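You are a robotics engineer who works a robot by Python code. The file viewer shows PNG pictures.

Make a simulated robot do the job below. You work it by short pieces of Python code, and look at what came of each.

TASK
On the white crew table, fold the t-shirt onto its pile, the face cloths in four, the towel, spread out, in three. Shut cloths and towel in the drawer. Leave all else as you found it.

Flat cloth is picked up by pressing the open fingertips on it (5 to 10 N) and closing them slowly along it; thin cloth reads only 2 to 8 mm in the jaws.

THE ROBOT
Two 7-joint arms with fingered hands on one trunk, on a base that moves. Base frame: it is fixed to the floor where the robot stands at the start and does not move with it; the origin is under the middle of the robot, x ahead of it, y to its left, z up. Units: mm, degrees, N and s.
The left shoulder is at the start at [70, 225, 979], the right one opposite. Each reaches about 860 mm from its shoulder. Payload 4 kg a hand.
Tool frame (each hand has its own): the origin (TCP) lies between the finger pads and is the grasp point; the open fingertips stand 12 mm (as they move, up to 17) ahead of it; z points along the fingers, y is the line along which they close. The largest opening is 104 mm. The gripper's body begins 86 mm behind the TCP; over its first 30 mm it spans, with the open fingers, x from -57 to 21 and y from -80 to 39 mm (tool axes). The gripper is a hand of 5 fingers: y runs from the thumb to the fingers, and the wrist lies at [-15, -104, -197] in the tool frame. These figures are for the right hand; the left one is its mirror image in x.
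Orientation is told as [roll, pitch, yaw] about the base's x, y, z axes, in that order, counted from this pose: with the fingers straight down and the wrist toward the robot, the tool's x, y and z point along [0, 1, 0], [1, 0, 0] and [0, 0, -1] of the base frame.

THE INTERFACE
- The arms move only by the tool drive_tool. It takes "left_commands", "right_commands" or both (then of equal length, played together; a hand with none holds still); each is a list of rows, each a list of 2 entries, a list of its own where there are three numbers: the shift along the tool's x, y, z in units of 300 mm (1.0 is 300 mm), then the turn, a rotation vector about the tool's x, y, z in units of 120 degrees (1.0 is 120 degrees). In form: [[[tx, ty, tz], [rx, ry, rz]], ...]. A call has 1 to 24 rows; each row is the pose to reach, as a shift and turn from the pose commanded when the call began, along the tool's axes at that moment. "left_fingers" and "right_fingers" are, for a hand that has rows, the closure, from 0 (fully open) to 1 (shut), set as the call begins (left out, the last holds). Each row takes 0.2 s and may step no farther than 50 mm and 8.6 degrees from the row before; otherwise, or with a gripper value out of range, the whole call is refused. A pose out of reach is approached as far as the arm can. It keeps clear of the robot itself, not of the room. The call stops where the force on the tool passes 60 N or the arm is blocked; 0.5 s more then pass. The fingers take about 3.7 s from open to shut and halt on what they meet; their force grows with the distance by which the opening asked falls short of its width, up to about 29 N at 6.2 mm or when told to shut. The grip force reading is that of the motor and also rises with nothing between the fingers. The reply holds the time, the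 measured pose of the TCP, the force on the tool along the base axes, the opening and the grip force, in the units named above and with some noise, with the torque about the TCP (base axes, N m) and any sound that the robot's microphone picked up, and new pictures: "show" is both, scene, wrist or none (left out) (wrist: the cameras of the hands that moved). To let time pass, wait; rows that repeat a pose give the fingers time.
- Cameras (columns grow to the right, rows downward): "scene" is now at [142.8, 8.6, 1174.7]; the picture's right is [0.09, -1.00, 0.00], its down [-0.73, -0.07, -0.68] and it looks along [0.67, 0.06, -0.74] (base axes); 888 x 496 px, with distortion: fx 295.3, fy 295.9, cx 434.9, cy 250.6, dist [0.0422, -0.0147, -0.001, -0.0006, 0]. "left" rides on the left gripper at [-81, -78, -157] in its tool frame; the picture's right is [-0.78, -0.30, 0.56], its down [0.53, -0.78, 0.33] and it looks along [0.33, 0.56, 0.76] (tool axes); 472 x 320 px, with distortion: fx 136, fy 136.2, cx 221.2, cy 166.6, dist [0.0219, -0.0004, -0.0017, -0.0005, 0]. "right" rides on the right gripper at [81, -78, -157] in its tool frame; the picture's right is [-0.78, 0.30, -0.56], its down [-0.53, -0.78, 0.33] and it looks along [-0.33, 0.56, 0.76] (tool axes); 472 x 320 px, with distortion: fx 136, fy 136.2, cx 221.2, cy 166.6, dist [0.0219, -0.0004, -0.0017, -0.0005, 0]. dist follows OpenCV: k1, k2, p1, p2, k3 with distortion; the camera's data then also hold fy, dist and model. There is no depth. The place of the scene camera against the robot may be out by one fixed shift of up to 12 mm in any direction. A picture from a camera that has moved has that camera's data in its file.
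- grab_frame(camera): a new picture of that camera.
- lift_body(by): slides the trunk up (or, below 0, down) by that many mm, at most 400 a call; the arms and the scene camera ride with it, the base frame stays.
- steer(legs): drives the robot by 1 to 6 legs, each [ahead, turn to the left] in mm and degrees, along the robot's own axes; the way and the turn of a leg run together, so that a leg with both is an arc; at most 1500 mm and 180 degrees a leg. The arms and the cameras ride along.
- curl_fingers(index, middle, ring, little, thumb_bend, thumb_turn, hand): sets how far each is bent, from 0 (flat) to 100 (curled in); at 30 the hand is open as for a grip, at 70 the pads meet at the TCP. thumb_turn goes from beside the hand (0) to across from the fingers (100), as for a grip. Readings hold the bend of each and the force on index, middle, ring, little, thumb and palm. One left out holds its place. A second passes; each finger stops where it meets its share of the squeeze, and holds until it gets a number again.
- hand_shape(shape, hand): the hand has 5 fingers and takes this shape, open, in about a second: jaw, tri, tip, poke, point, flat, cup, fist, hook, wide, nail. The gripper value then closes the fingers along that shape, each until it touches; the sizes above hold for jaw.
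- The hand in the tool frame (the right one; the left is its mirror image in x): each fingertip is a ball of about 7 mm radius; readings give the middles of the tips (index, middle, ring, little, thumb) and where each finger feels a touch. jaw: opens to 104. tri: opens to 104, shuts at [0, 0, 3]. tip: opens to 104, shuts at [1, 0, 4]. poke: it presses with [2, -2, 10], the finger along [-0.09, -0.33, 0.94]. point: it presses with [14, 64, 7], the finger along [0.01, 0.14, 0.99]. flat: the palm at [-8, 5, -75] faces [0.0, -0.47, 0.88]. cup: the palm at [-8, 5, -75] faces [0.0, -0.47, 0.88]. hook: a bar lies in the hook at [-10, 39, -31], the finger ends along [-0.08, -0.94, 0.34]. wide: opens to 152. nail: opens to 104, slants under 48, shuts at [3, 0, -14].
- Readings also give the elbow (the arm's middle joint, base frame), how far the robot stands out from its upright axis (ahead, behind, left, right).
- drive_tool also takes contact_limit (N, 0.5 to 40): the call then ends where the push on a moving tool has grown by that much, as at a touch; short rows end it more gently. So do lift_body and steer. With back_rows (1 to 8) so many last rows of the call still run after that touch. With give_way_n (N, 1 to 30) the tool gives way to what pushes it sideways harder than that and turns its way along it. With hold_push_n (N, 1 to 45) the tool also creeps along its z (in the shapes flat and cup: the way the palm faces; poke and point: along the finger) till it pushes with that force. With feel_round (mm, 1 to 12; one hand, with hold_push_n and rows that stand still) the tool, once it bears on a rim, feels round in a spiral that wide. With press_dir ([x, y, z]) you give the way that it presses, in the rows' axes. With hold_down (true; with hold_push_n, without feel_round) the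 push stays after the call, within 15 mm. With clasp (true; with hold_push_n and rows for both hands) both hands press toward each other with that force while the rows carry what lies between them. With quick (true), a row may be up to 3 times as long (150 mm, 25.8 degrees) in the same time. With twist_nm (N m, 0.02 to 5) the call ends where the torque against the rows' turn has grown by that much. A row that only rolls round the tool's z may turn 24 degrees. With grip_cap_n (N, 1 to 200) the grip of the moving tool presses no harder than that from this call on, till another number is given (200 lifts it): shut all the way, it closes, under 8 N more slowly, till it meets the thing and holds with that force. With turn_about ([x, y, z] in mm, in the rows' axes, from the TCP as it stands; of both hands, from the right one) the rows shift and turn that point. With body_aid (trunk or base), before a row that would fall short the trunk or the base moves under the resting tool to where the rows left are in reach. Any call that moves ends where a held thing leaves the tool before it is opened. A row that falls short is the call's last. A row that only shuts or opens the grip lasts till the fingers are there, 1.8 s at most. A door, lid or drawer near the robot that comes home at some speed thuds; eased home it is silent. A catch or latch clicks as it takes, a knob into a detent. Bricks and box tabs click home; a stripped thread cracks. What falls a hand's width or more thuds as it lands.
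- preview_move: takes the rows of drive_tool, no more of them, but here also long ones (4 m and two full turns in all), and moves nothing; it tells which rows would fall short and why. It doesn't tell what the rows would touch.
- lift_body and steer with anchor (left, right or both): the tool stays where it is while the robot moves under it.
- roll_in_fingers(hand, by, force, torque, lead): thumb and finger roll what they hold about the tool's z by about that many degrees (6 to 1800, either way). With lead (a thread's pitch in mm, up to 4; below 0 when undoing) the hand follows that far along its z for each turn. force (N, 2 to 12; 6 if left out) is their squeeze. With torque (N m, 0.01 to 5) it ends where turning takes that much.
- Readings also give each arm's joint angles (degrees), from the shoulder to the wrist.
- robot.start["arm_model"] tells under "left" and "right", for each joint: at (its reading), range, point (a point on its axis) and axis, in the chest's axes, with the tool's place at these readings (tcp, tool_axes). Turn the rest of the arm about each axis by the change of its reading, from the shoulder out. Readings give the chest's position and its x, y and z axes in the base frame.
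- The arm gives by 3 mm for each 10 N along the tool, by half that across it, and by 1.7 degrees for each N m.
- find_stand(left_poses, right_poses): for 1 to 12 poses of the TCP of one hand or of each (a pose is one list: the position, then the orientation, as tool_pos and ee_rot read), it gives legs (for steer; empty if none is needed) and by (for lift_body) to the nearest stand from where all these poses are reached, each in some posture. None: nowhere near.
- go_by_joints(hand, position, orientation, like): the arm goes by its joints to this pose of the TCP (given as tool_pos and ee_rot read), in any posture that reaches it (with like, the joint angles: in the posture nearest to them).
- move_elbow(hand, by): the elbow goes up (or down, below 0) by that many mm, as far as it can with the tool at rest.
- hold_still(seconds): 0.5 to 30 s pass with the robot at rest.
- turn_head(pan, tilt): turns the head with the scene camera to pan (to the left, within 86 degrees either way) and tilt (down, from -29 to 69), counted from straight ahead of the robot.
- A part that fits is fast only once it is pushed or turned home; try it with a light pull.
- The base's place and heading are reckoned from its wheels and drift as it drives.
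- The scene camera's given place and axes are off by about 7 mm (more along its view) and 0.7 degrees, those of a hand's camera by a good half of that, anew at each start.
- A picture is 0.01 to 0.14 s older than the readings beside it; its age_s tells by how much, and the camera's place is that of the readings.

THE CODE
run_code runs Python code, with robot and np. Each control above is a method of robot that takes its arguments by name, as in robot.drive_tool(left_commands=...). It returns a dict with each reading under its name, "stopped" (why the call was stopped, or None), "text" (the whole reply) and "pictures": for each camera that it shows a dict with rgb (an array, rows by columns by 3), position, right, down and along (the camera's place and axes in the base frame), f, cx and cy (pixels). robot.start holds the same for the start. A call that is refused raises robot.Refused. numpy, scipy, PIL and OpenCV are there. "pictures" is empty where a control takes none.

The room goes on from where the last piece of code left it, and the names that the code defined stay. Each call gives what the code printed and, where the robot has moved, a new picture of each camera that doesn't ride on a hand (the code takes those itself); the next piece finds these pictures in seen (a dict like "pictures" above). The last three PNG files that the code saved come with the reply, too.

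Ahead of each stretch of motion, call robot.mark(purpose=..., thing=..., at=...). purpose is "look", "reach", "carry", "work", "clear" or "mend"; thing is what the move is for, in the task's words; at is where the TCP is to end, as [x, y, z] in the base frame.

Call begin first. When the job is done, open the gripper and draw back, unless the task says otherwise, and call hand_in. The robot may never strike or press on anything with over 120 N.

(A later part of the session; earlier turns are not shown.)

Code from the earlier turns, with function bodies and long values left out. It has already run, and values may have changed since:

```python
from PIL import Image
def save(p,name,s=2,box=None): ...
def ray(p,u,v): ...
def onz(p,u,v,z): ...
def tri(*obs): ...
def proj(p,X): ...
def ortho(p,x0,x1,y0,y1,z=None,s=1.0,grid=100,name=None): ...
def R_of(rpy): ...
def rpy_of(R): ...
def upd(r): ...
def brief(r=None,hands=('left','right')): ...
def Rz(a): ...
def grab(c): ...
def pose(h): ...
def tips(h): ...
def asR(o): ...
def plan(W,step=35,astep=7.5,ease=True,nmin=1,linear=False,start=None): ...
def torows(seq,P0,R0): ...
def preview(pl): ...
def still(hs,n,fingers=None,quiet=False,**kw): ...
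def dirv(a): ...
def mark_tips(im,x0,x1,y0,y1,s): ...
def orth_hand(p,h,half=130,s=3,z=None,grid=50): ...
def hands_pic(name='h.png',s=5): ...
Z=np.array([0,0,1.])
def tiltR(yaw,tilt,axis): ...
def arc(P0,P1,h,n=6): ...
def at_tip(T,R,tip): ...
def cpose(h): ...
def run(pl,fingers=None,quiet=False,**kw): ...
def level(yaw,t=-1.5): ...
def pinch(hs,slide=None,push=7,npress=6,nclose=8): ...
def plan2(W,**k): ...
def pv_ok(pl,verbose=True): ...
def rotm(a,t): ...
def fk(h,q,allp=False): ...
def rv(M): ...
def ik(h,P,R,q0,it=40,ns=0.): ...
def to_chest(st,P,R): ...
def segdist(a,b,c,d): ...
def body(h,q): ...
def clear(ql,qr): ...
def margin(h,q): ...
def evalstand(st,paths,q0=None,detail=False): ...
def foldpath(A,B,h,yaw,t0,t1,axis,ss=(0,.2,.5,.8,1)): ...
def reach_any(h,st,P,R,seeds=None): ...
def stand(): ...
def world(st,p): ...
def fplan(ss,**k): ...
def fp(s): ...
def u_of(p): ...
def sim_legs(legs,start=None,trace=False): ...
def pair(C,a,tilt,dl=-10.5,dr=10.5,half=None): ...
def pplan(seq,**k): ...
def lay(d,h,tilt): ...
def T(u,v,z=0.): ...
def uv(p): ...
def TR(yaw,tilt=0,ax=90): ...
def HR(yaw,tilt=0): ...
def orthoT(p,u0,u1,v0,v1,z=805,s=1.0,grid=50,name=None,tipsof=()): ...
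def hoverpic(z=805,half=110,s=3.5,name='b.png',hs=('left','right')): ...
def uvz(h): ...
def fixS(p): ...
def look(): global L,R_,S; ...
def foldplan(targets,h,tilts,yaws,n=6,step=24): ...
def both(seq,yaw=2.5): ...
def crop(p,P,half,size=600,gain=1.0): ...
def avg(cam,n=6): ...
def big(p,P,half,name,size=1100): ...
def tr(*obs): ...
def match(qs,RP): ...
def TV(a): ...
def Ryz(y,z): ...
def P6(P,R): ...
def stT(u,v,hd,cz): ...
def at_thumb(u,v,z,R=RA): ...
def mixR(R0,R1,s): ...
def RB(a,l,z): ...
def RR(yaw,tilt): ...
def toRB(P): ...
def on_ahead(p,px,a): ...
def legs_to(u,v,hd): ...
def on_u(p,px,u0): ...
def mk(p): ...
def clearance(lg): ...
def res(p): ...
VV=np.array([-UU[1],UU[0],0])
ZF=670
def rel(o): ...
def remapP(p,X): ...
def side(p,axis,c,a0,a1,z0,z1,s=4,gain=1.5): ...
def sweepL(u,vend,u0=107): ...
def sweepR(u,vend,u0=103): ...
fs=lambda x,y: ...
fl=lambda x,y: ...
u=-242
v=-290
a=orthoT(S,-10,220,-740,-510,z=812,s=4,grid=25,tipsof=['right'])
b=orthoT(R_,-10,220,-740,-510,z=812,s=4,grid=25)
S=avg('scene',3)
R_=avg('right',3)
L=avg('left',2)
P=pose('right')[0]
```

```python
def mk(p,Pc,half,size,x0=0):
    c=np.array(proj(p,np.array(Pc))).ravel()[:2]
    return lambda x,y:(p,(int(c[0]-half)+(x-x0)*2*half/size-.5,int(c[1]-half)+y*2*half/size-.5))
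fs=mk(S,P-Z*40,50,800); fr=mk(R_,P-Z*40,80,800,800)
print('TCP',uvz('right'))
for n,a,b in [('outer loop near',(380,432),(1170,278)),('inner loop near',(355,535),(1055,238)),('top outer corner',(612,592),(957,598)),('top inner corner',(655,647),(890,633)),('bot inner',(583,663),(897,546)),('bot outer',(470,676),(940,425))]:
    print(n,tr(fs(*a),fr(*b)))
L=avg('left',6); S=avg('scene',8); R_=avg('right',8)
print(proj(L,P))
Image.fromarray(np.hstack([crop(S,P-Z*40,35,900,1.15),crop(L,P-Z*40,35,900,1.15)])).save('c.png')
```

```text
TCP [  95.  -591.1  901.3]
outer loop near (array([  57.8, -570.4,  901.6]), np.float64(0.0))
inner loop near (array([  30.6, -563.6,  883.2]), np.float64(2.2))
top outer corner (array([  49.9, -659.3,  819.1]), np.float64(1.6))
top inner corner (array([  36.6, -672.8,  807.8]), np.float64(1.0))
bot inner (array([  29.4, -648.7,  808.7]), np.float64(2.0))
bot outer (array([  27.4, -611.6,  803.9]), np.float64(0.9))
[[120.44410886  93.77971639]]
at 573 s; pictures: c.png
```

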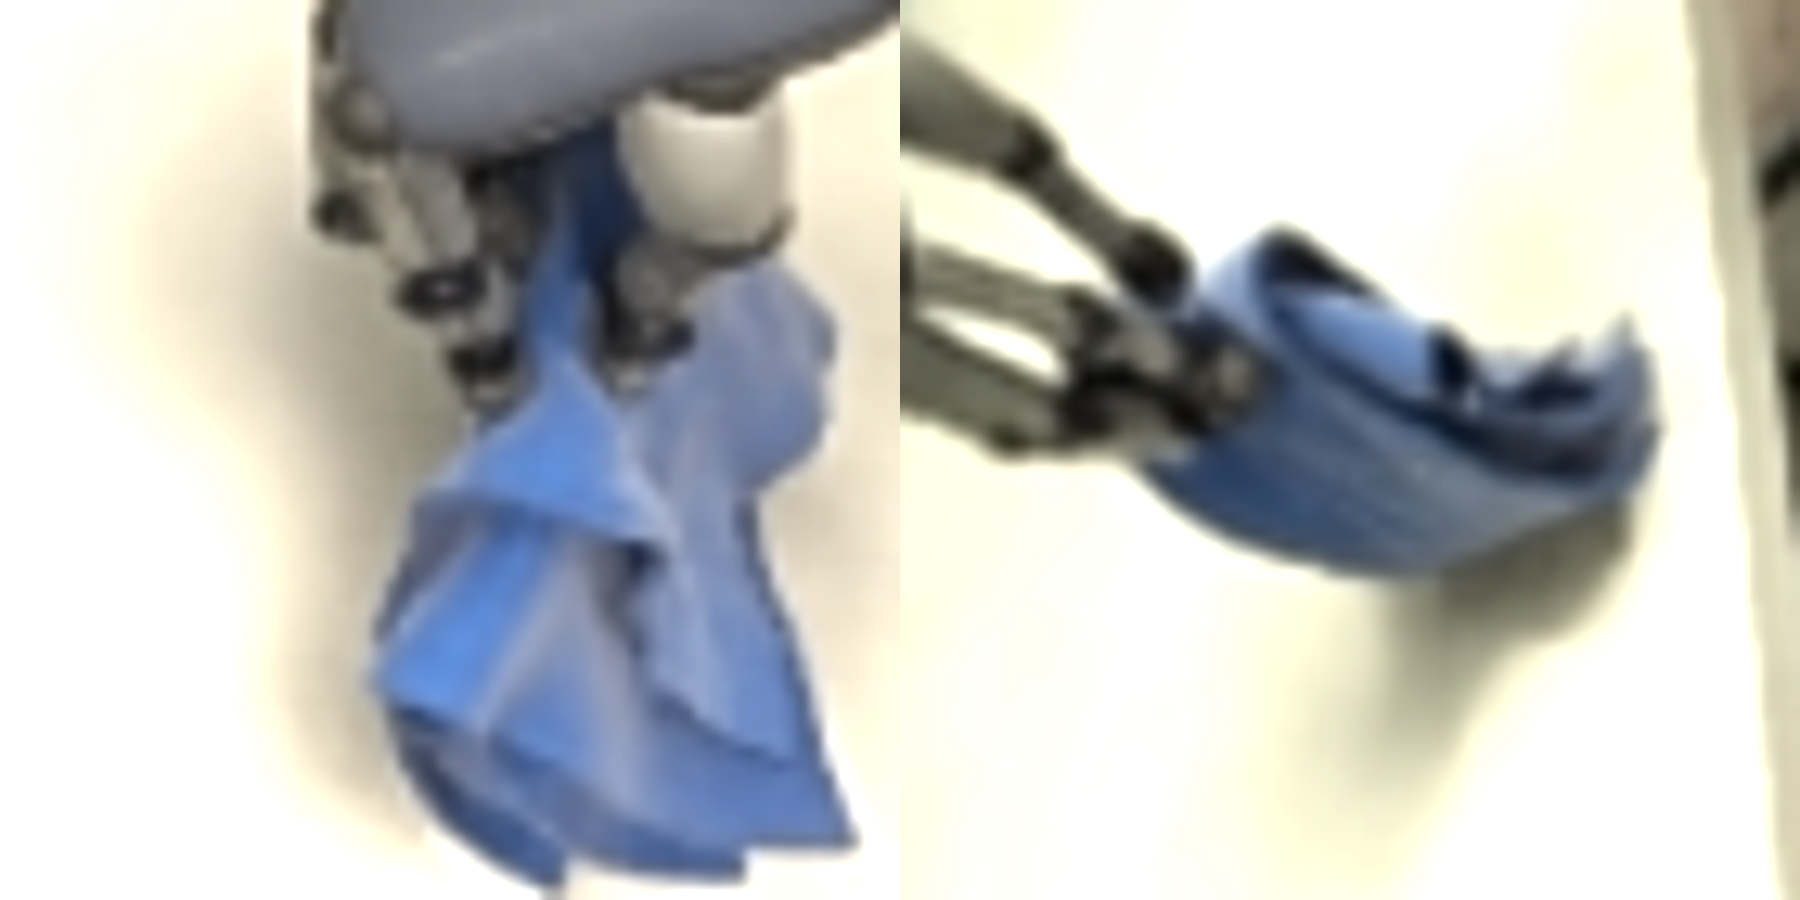

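```python
W=sweepR(-238,-425)
W[0]=(T(85,-615,955),HR(83,6))
W[1]=(T(-118,-675,958),HR(88,8))
r=run(plan2({'right':W[:4]},step=28))
S=avg('scene',3); R_=avg('right',3); L=avg('left',3)
P=pose('right')[0]; print(uvz('right'))
Image.fromarray(np.hstack([crop(S,P-Z*60,80,700),crop(R_,P-Z*50,90,700),crop(L,P-Z*60,35,700)])).save('c.png')
```

```text
right joints allow a turn about the tool's z of : [20.0, -210.0]
right pos [293.5, -302.7, 897.6] rot [0.3, 12.3, 99.6] F [-1.7, -0.8, -1.4] w 0.0 gf 29.2 ff [0.0, 0.0, 0.1, 0.0, 0.1, 0.1] elb [195.0, -590.0, 1278.0]
t 577.6 base [1.8, -65.7, 9.4] chest [1.6, -64.0, 1319.7]
[-237.6 -708.   897.6]
at 578 s; pictures: scene
```

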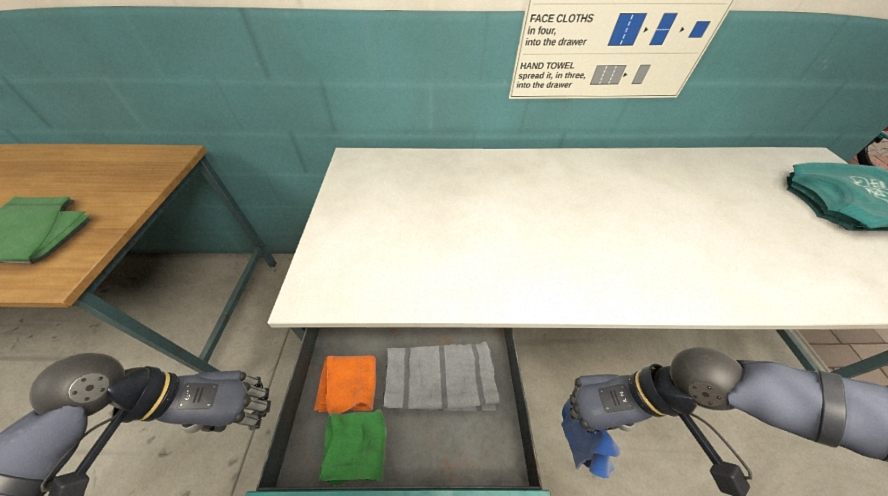

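```python
Image.fromarray(np.hstack([crop(S,P-Z*60,70,650,1.2),crop(R_,P-Z*50,80,650,1.2),crop(L,P-Z*60,30,650,1.2)])).save('c3.png')
side(L,'v',-708,-360,-120,700,960) if False else None
```

```text
at 578 s; pictures: c3.png
```

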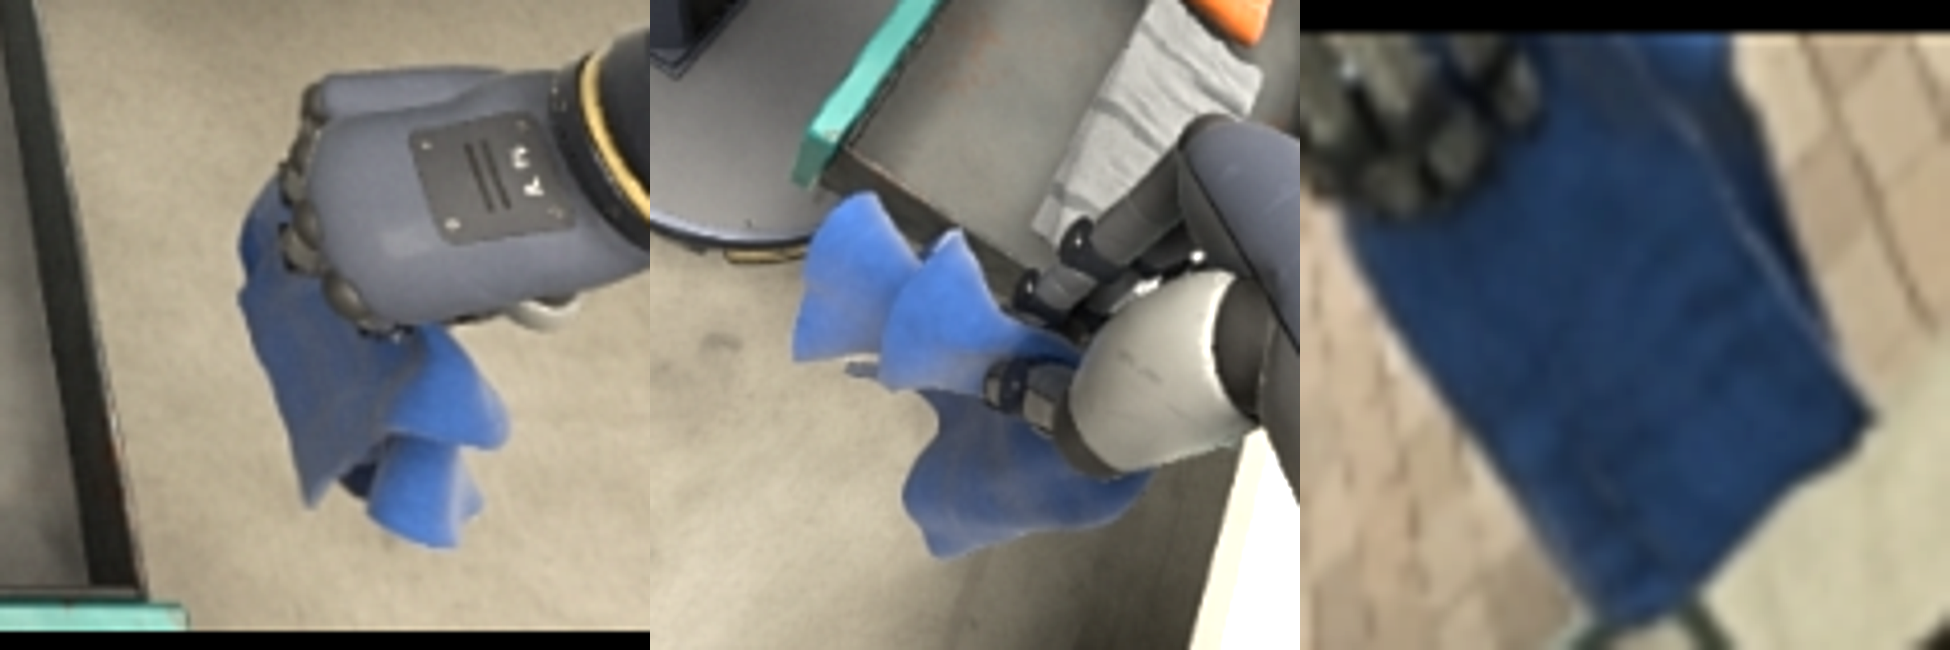

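```python
fs=mk(S,P-Z*60,70,650); fr=mk(R_,P-Z*50,80,650,650); fl=mk(L,P-Z*60,30,650,1300)
print(tr(fs(312,508),fl(1878,415)))
print(tr(fs(455,547),fr(865,192)), tr(fs(505,443),fr(955,230)),tr(fs(482,510),fr(795,360)))
print(tr(fs(240,240),fl(1620,622)))
Image.fromarray(side(L,'u',-715,-100,-360,700,940,s=4,gain=1.5)).save('c.png')
```

```text
(array([-291.1, -708.9,  769.5]), np.float64(1.4))
(array([-311. , -702. ,  906.4]), np.float64(1.4)) (array([-288.5, -710.3,  945.9]), np.float64(1.3)) (array([-295.2, -750.5,  832.9]), np.float64(1.6))
(array([-186.4, -700.2,  784.2]), np.float64(8.2))
at 578 s; pictures: c.png
```

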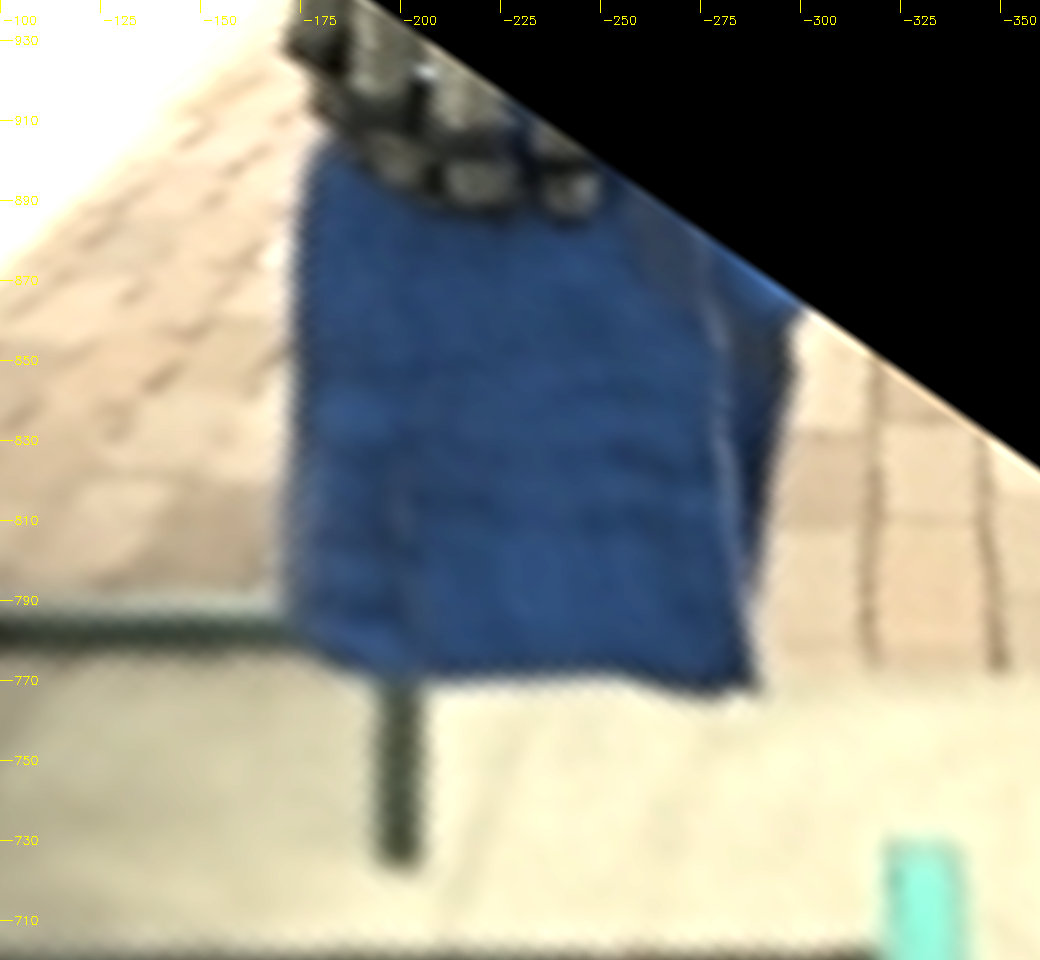

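```python
W=sweepR(-239,-432)[4:]
r=run(plan2({'right':W},step=20))
S=avg('scene',3); R_=avg('right',3); L=avg('left',3)
P=pose('right')[0]; print(uvz('right'))
Image.fromarray(np.hstack([crop(S,P-VV*50,70,650,1.2),crop(R_,P-VV*50,110,650,1.2),crop(L,P-VV*50,45,650,1.2)])).save('c4.png')
```

```text
right joints allow a turn about the tool's z of : [110.0, -90.0]
right pos [246.1, -30.1, 700.2] rot [0.0, 22.0, 99.5] F [-1.5, -0.9, -1.6] w 0.0 gf 29.1 ff [0.0, 0.1, 0.0, 0.0, 0.0, 0.1] elb [257.0, -341.0, 1032.1]
t 582.6 base [1.8, -65.7, 9.4] chest [1.6, -63.8, 1319.7]
[-239.8 -431.3  700.2]
at 583 s; pictures: scene, c4.png
```

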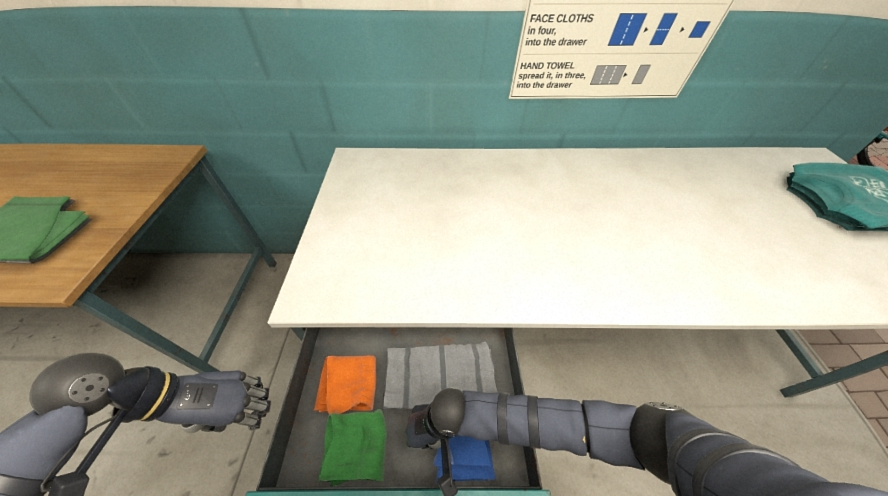

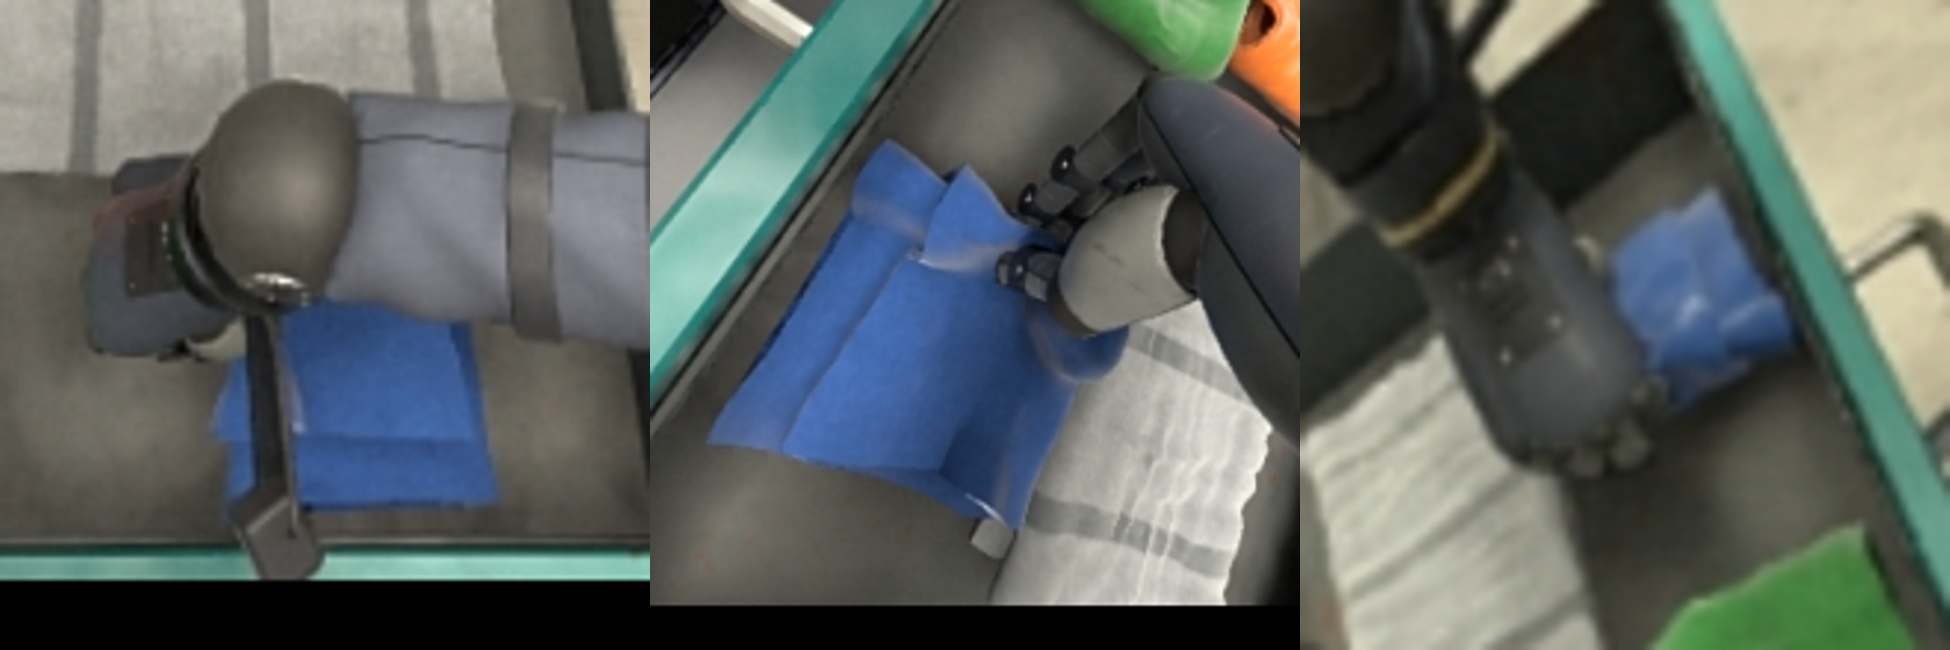

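```python
robot.mark(purpose='clear',thing='blue face cloth',at=T(-240,-620,900).round().tolist())
still(['right'],4,fingers={'right':0.68},quiet=True)
u=-240; v=-431
r=run(plan2({'right':[(T(u,v+12,ZF+46),HR(90,22)),(T(u,v+20,ZF+95),HR(90,20))]},step=15),quiet=True)
r=run(plan2({'right':[(T(u,v+10,830),HR(90,15)),(T(u,-520,885),HR(85,10)),(T(u,-620,900),HR(80,8))]},step=35))
S=avg('scene',6); R_=avg('right',4); L=avg('left',4)
orthoT(S,-360,30,-680,-40,z=ZF+8,s=2.2,name='o.png')
Image.fromarray(np.hstack([crop(R_,T(-220,-490,ZF),60,900,1.2),crop(L,T(-200,-200,ZF),60,900,1.2)])).save('c5.png')
```

```text
right joints allow a turn about the tool's z of : [50.0, -230.0]
right pos [275.5, -217.2, 899.2] rot [0.1, 7.5, 89.2] F [-0.2, 0.2, -1.4] w 34.0 gf 0.2 ff [0.0, 0.1, 0.1, 0.1, 0.0, 0.0] elb [213.0, -573.0, 1225.0]
t 588.1 base [1.8, -65.7, 9.4] chest [1.5, -64.0, 1320.7]
at 588 s; pictures: scene, o.png, c5.png
```

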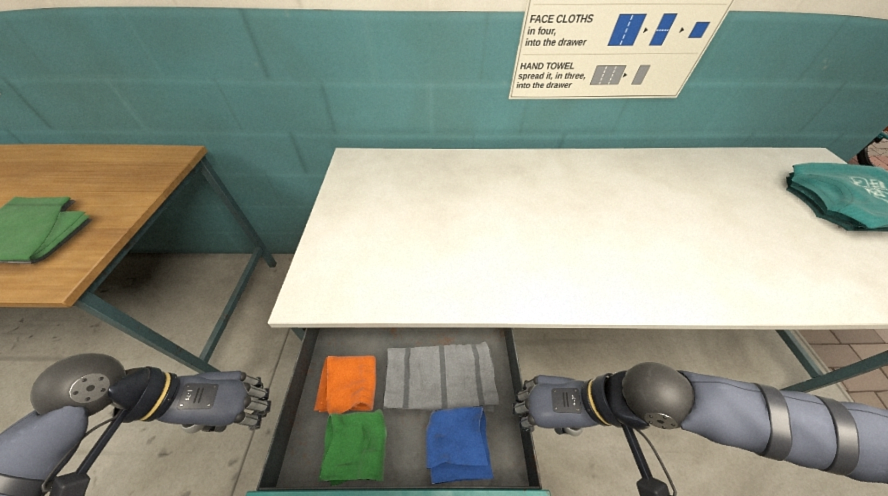

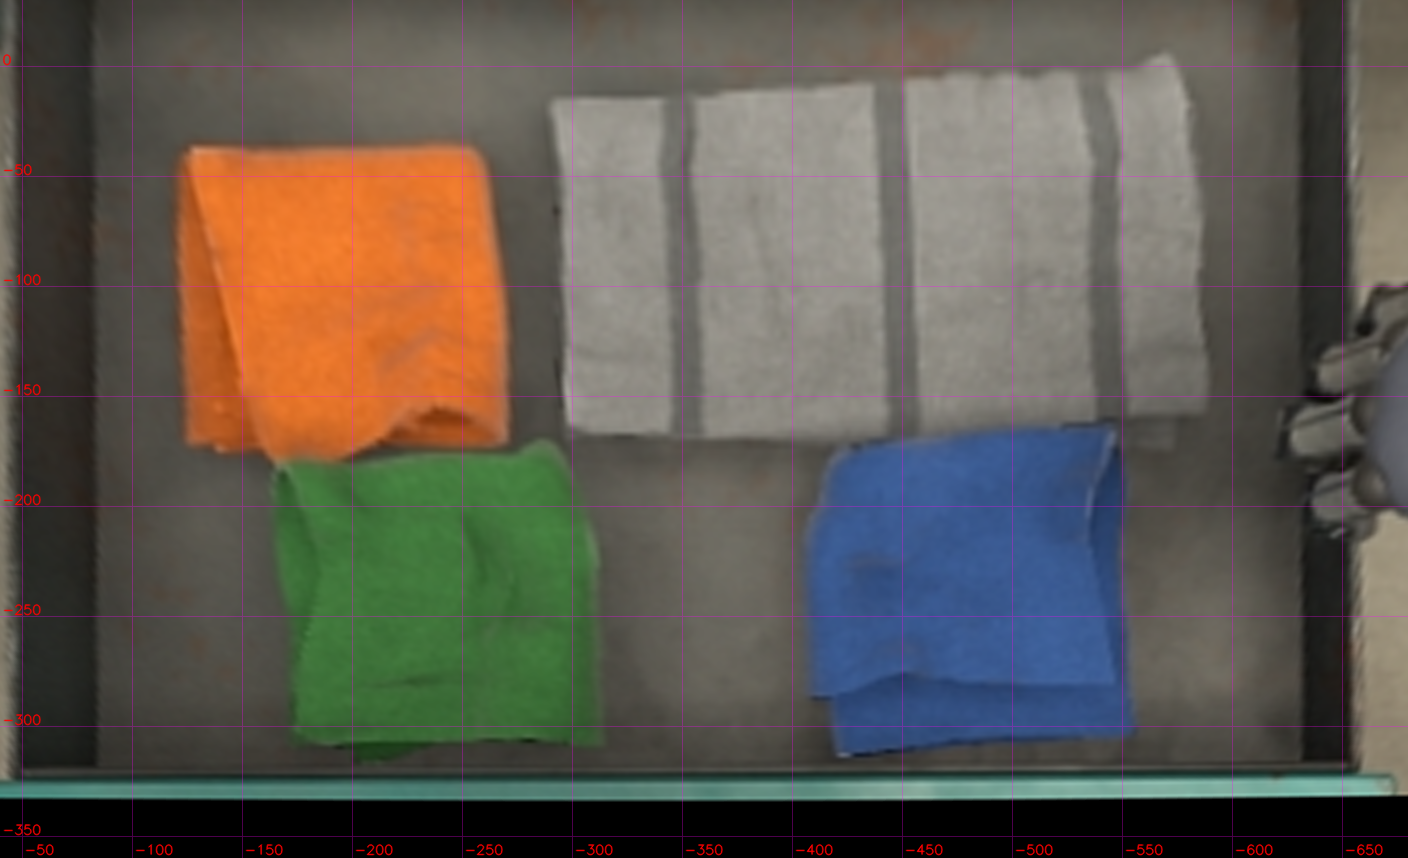

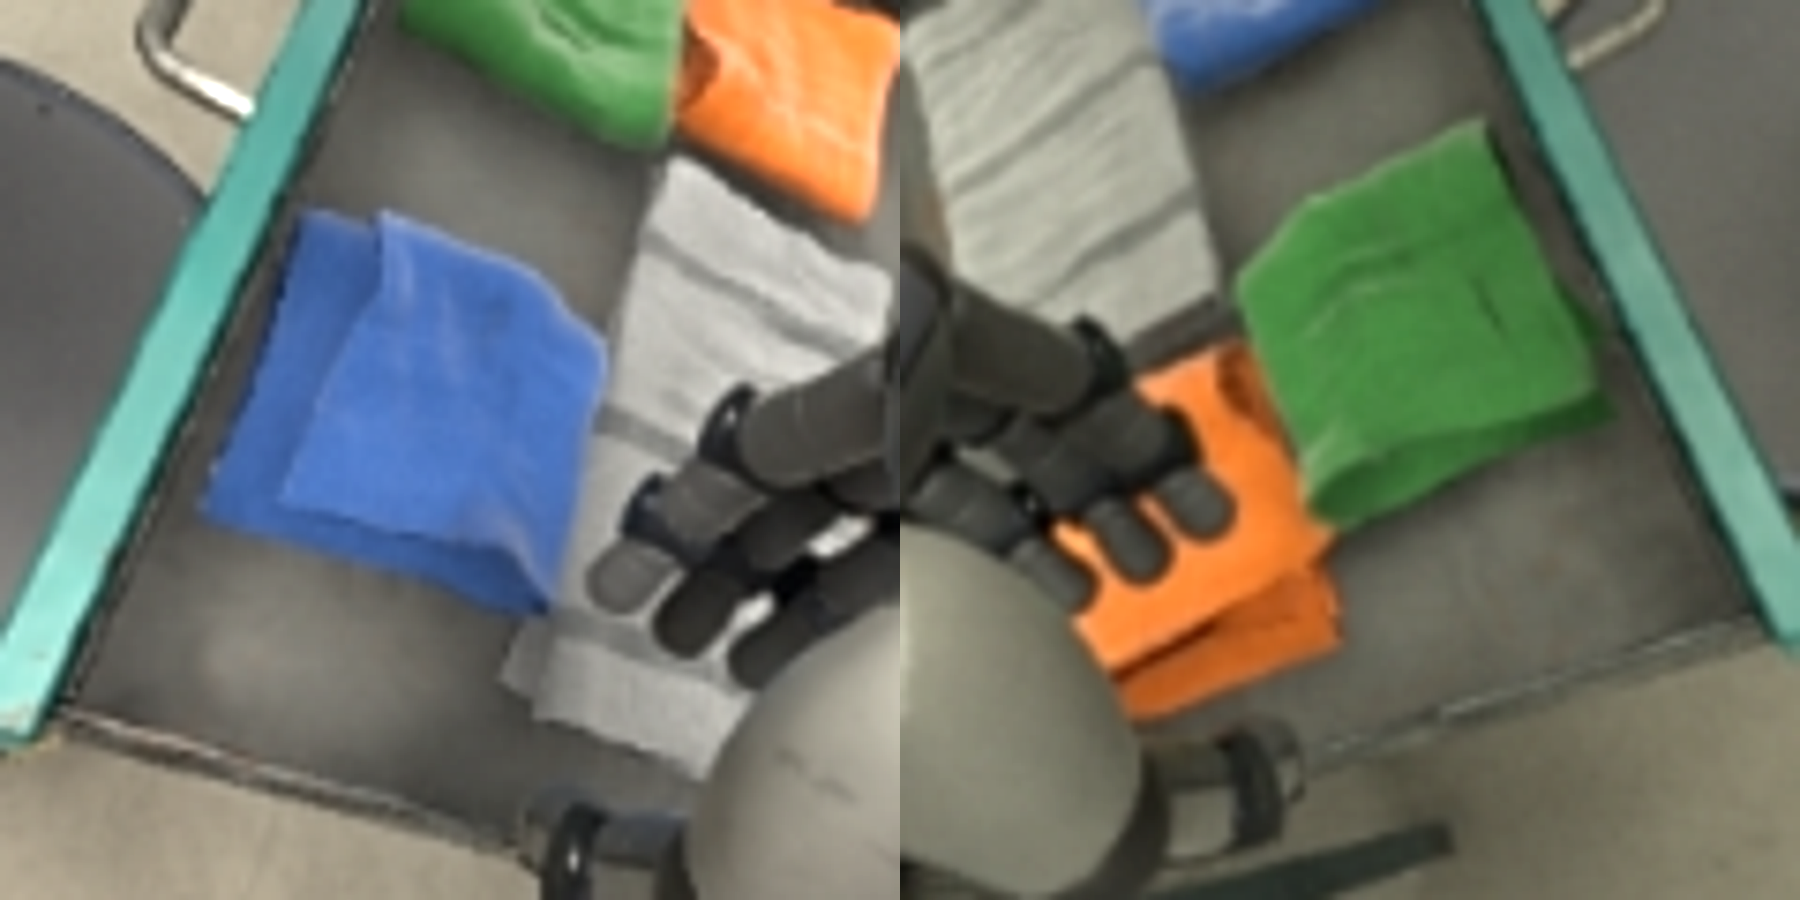

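```python
S=avg('scene',12); R_=avg('right',10); L=avg('left',10)
Po=T(-130,-190,ZF+10)
Image.fromarray(np.hstack([crop(S,Po,42,900,1.1),crop(L,Po,35,900,1.2)])).save('c6.png')
Image.fromarray(np.hstack([crop(R_,Po,30,900,1.1),crop(S,T(-245,-240,ZF+10),48,900,1.5)])).save('c7.png')
```

```text
at 588 s; pictures: c6.png, c7.png
```

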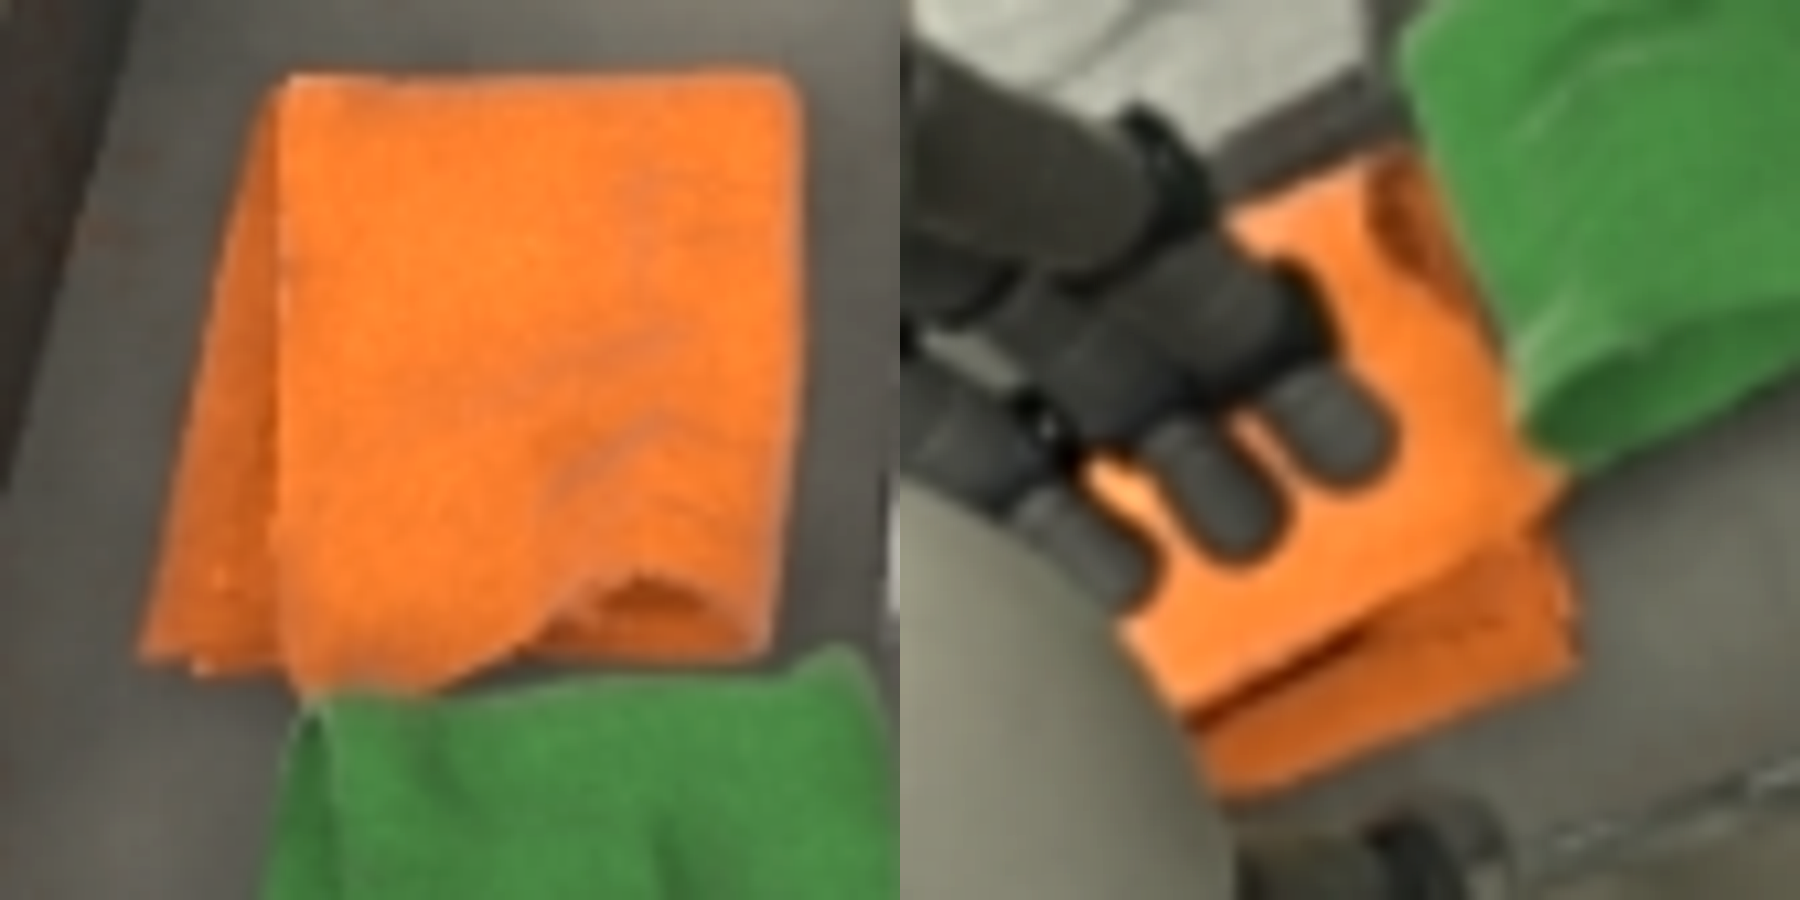

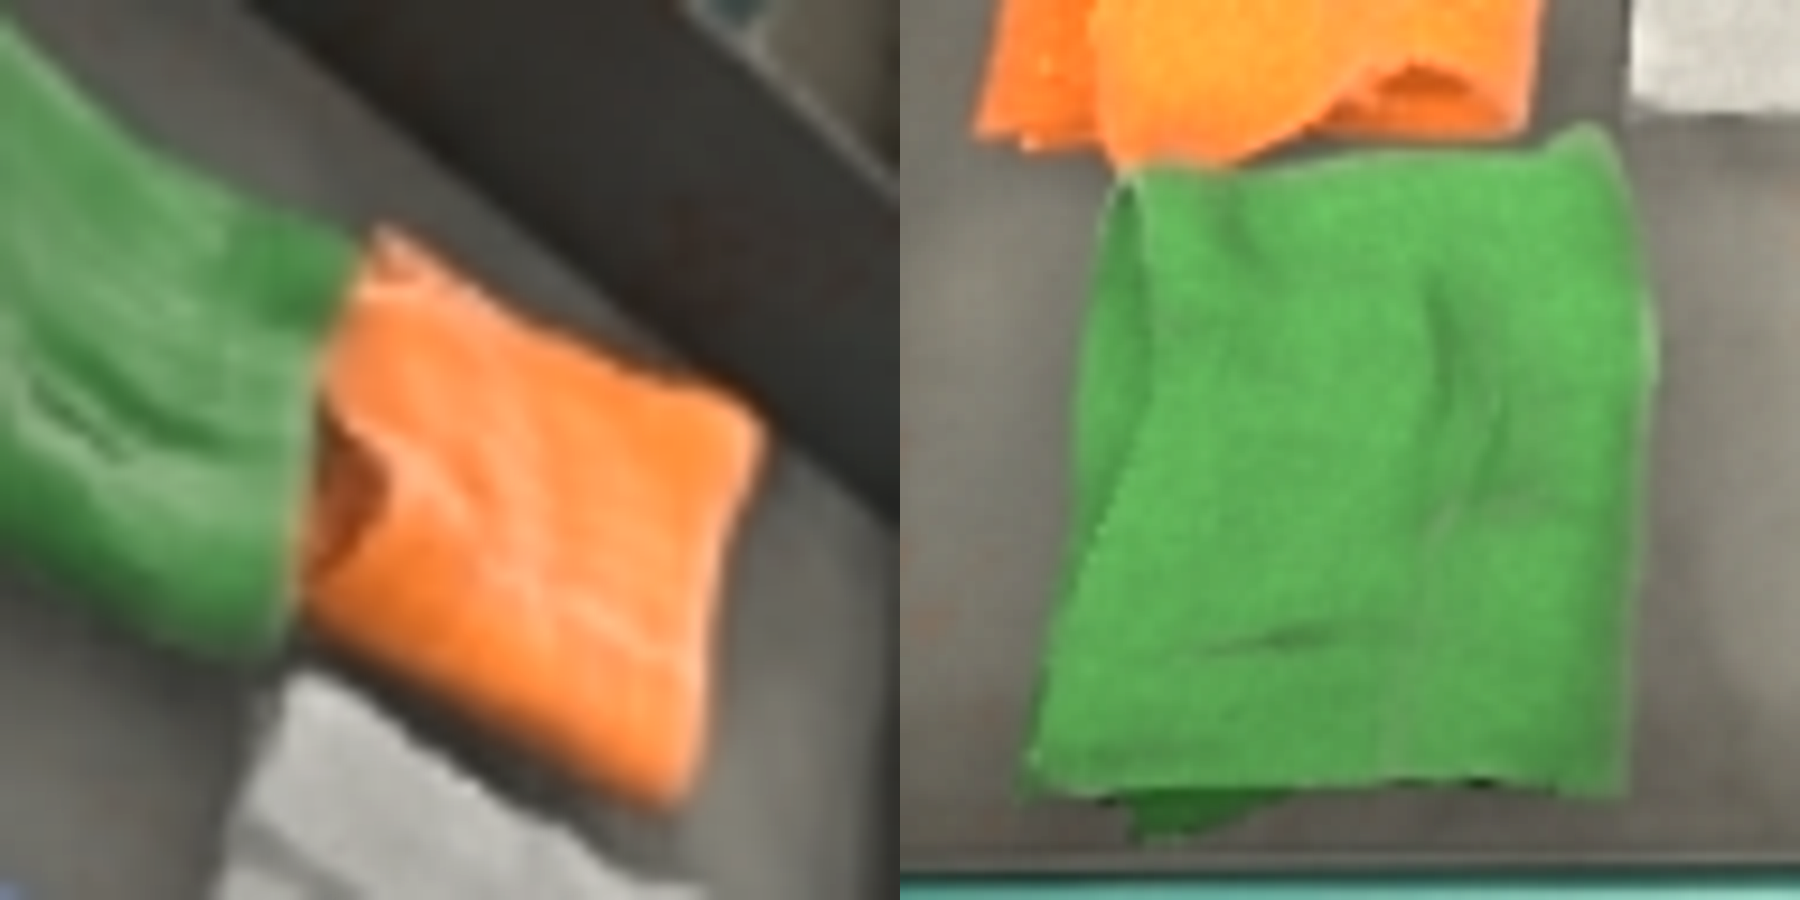

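```python
fs=mk(S,Po,42,900); fl=mk(L,Po,35,900,900); fr=mk(R_,Po,30,900)
e0=np.array(fl(1185,712)[1]); e1=np.array(fl(1565,480)[1]); n=np.array([-(e1-e0)[1],(e1-e0)[0]]); n/=np.linalg.norm(n)
for q in [(280,300),(280,400),(275,520),(283,620),(300,690)]:
    zs=np.arange(660,720,0.5); d=[abs((np.array(proj(L,onz(S,*fs(*q)[1],z))).ravel()[:2]-e0)@n) for z in zs]
    z=zs[int(np.argmin(d))]; X=onz(S,*fs(*q)[1],z); print(q,np.round(uv(X)),z,np.round(np.array(proj(L,X)).ravel()[:2]))
print('bottom corner',tr(fs(138,660),fl(1580,660)))
print('hump',tr(fs(645,572),fl(1368,215)),tr(fs(645,572),fr(385,470)))
print('fold near',tr(fs(768,655),fl(1405,150)))
print('far left',tr(fs(290,75),fr(765,425)),'far right',tr(fs(795,75),fr(680,805)))
```

```text
(280, 300) [ -99. -146.] 699.5 [215. 194.]
(280, 400) [-121. -150.] 696.5 [221. 190.]
(275, 520) [-147. -155.] 695.0 [227. 186.]
(283, 620) [-167. -160.] 690.0 [233. 183.]
(300, 690) [-179. -165.] 682.0 [237. 181.]
bottom corner (array([-171.5, -123.8,  675. ]), np.float64(0.1))
hump (array([-161. , -245.6,  705.6]), np.float64(0.2)) (array([-165.3, -246.3,  711.9]), np.float64(3.1))
fold near (array([-170.1, -270.9,  682.9]), np.float64(2.9))
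far left (array([ -50.9, -138.9,  712. ]), np.float64(1.3)) far right (array([ -41.6, -260.2,  688.7]), np.float64(0.3))
at 588 s; pictures: none, as the robot has not moved
```

```python
Wa=[(T(-175,-175,830),HR(-88,18)),(T(-150,-187,740),HR(-90,22))]
Wb=[(T(-150,-187,705),HR(-90,22)),(T(-149,-184,693),HR(-90,22)),(T(-142,-158,692),HR(-90,22))]
print(pv_ok(plan2({'left':Wa+Wb})))
robot.mark(purpose='mend',thing='orange face cloth',at=T(-142,-158,692).round().tolist())
r=run(plan2({'left':Wa},step=30),fingers={'left':1},quiet=True)
r=run(plan2({'left':Wb},step=9))
L=avg('left',4); R_=avg('right',4); S=avg('scene',3)
Image.fromarray(np.hstack([crop(L,T(-140,-160,ZF+15),90,900,1.2),crop(R_,Po,36,900,1.1)])).save('c8.png')
```

```text
True
   left joints allow a turn about the tool's z of : [250.0, -40.0]
left pos [298.3, 255.1, 692.9] rot [0.0, 21.8, -80.7] F [-1.1, -0.6, 1.9] w 0.0 gf 29.1 ff [0.0, 0.1, 0.0, 0.1, 0.0, 0.0] elb [22.0, 320.0, 1027.0]
t 592.8 base [1.8, -65.7, 9.4] chest [1.6, -64.2, 1320.7]
at 596 s; pictures: scene, c8.png
```

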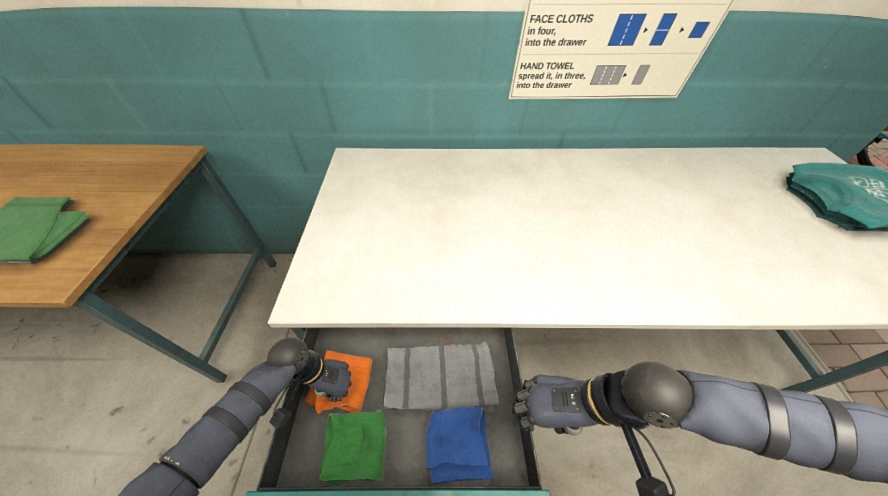

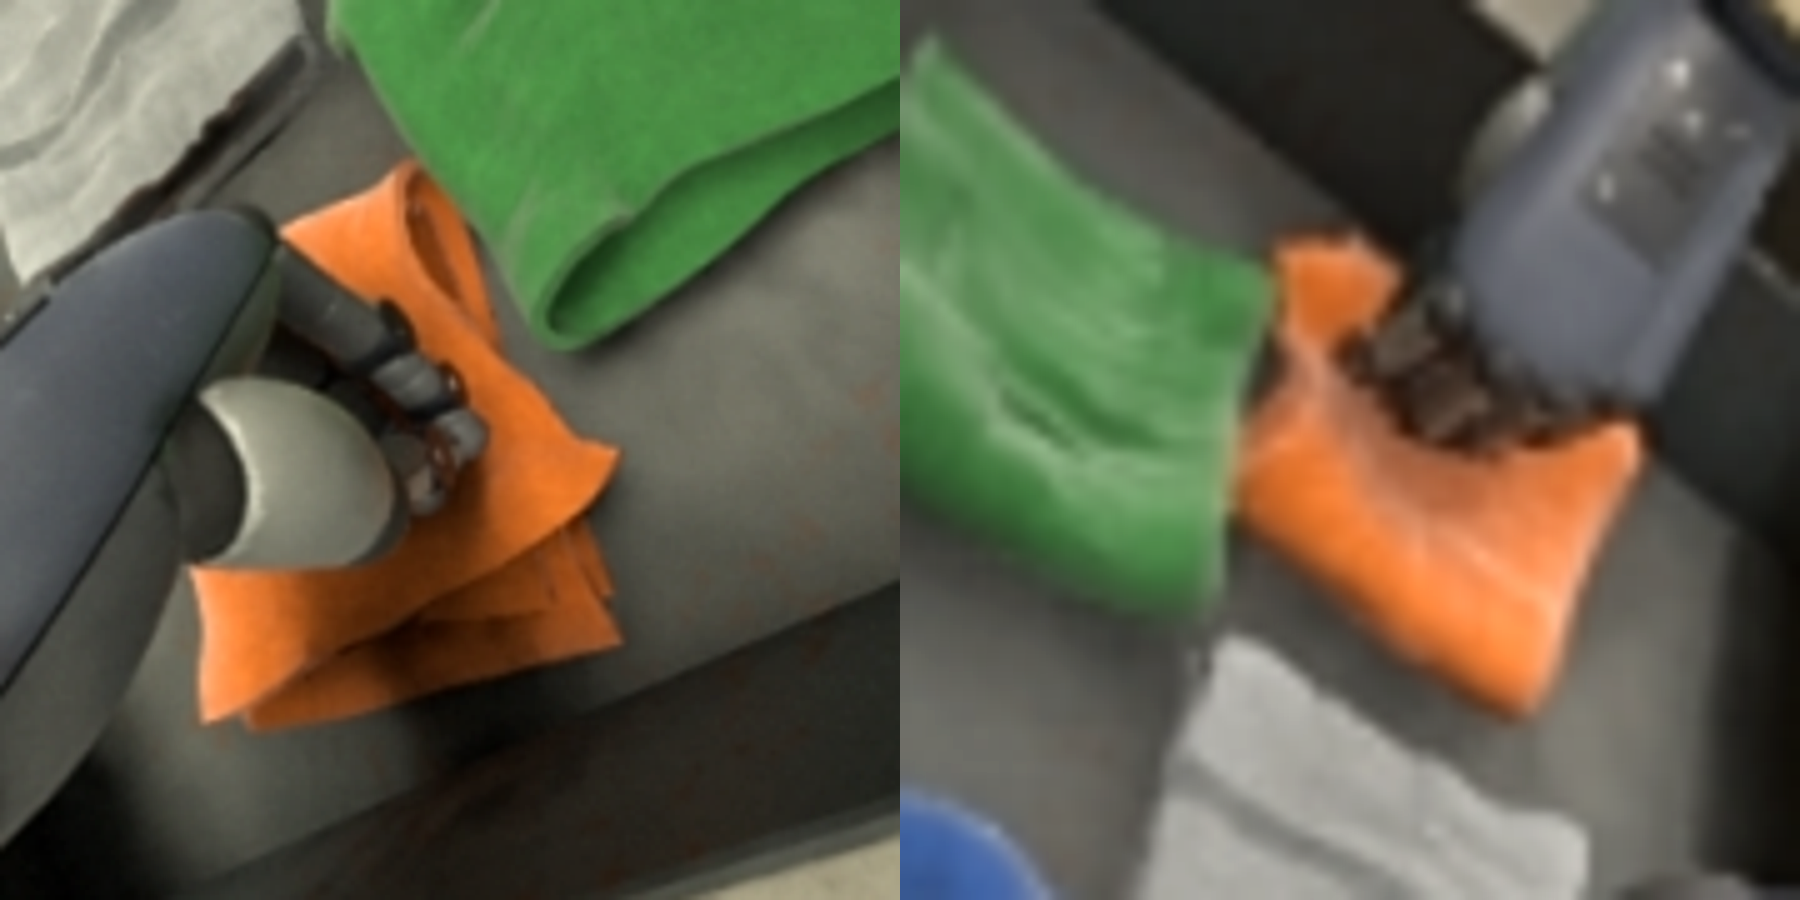

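```python
robot.mark(purpose='clear',thing='orange face cloth',at=T(-260,-170,860).round().tolist())
r=run(plan2({'left':[(T(-143,-158,730),HR(-90,22)),(T(-180,-160,810),HR(-82,14)),(T(-260,-160,860),HR(-65,0))]},step=28))
S=avg('scene',8); R_=avg('right',6); L=avg('left',6)
orthoT(S,-360,30,-680,-40,z=ZF+12,s=2.2,name='o.png')
Po=T(-115,-175,ZF+10)
Image.fromarray(np.hstack([crop(S,Po,45,650,1.1),crop(L,Po,50,650,1.2),crop(R_,Po,30,650,1.1)])).save('c9.png')
```

```text
left joints allow a turn about the tool's z of : [240.0, -60.0]
left pos [182.0, 234.1, 859.8] rot [0.1, 0.2, -55.7] F [-0.2, -0.8, -1.8] w 0.0 gf 3.4 ff [0.1, 0.0, 0.1, 0.0, 0.0, 0.1] elb [-170.0, 333.0, 1116.0]
t 598.7 base [1.8, -65.7, 9.4] chest [2.0, -63.8, 1320.1]
at 599 s; pictures: scene, o.png, c9.png
```

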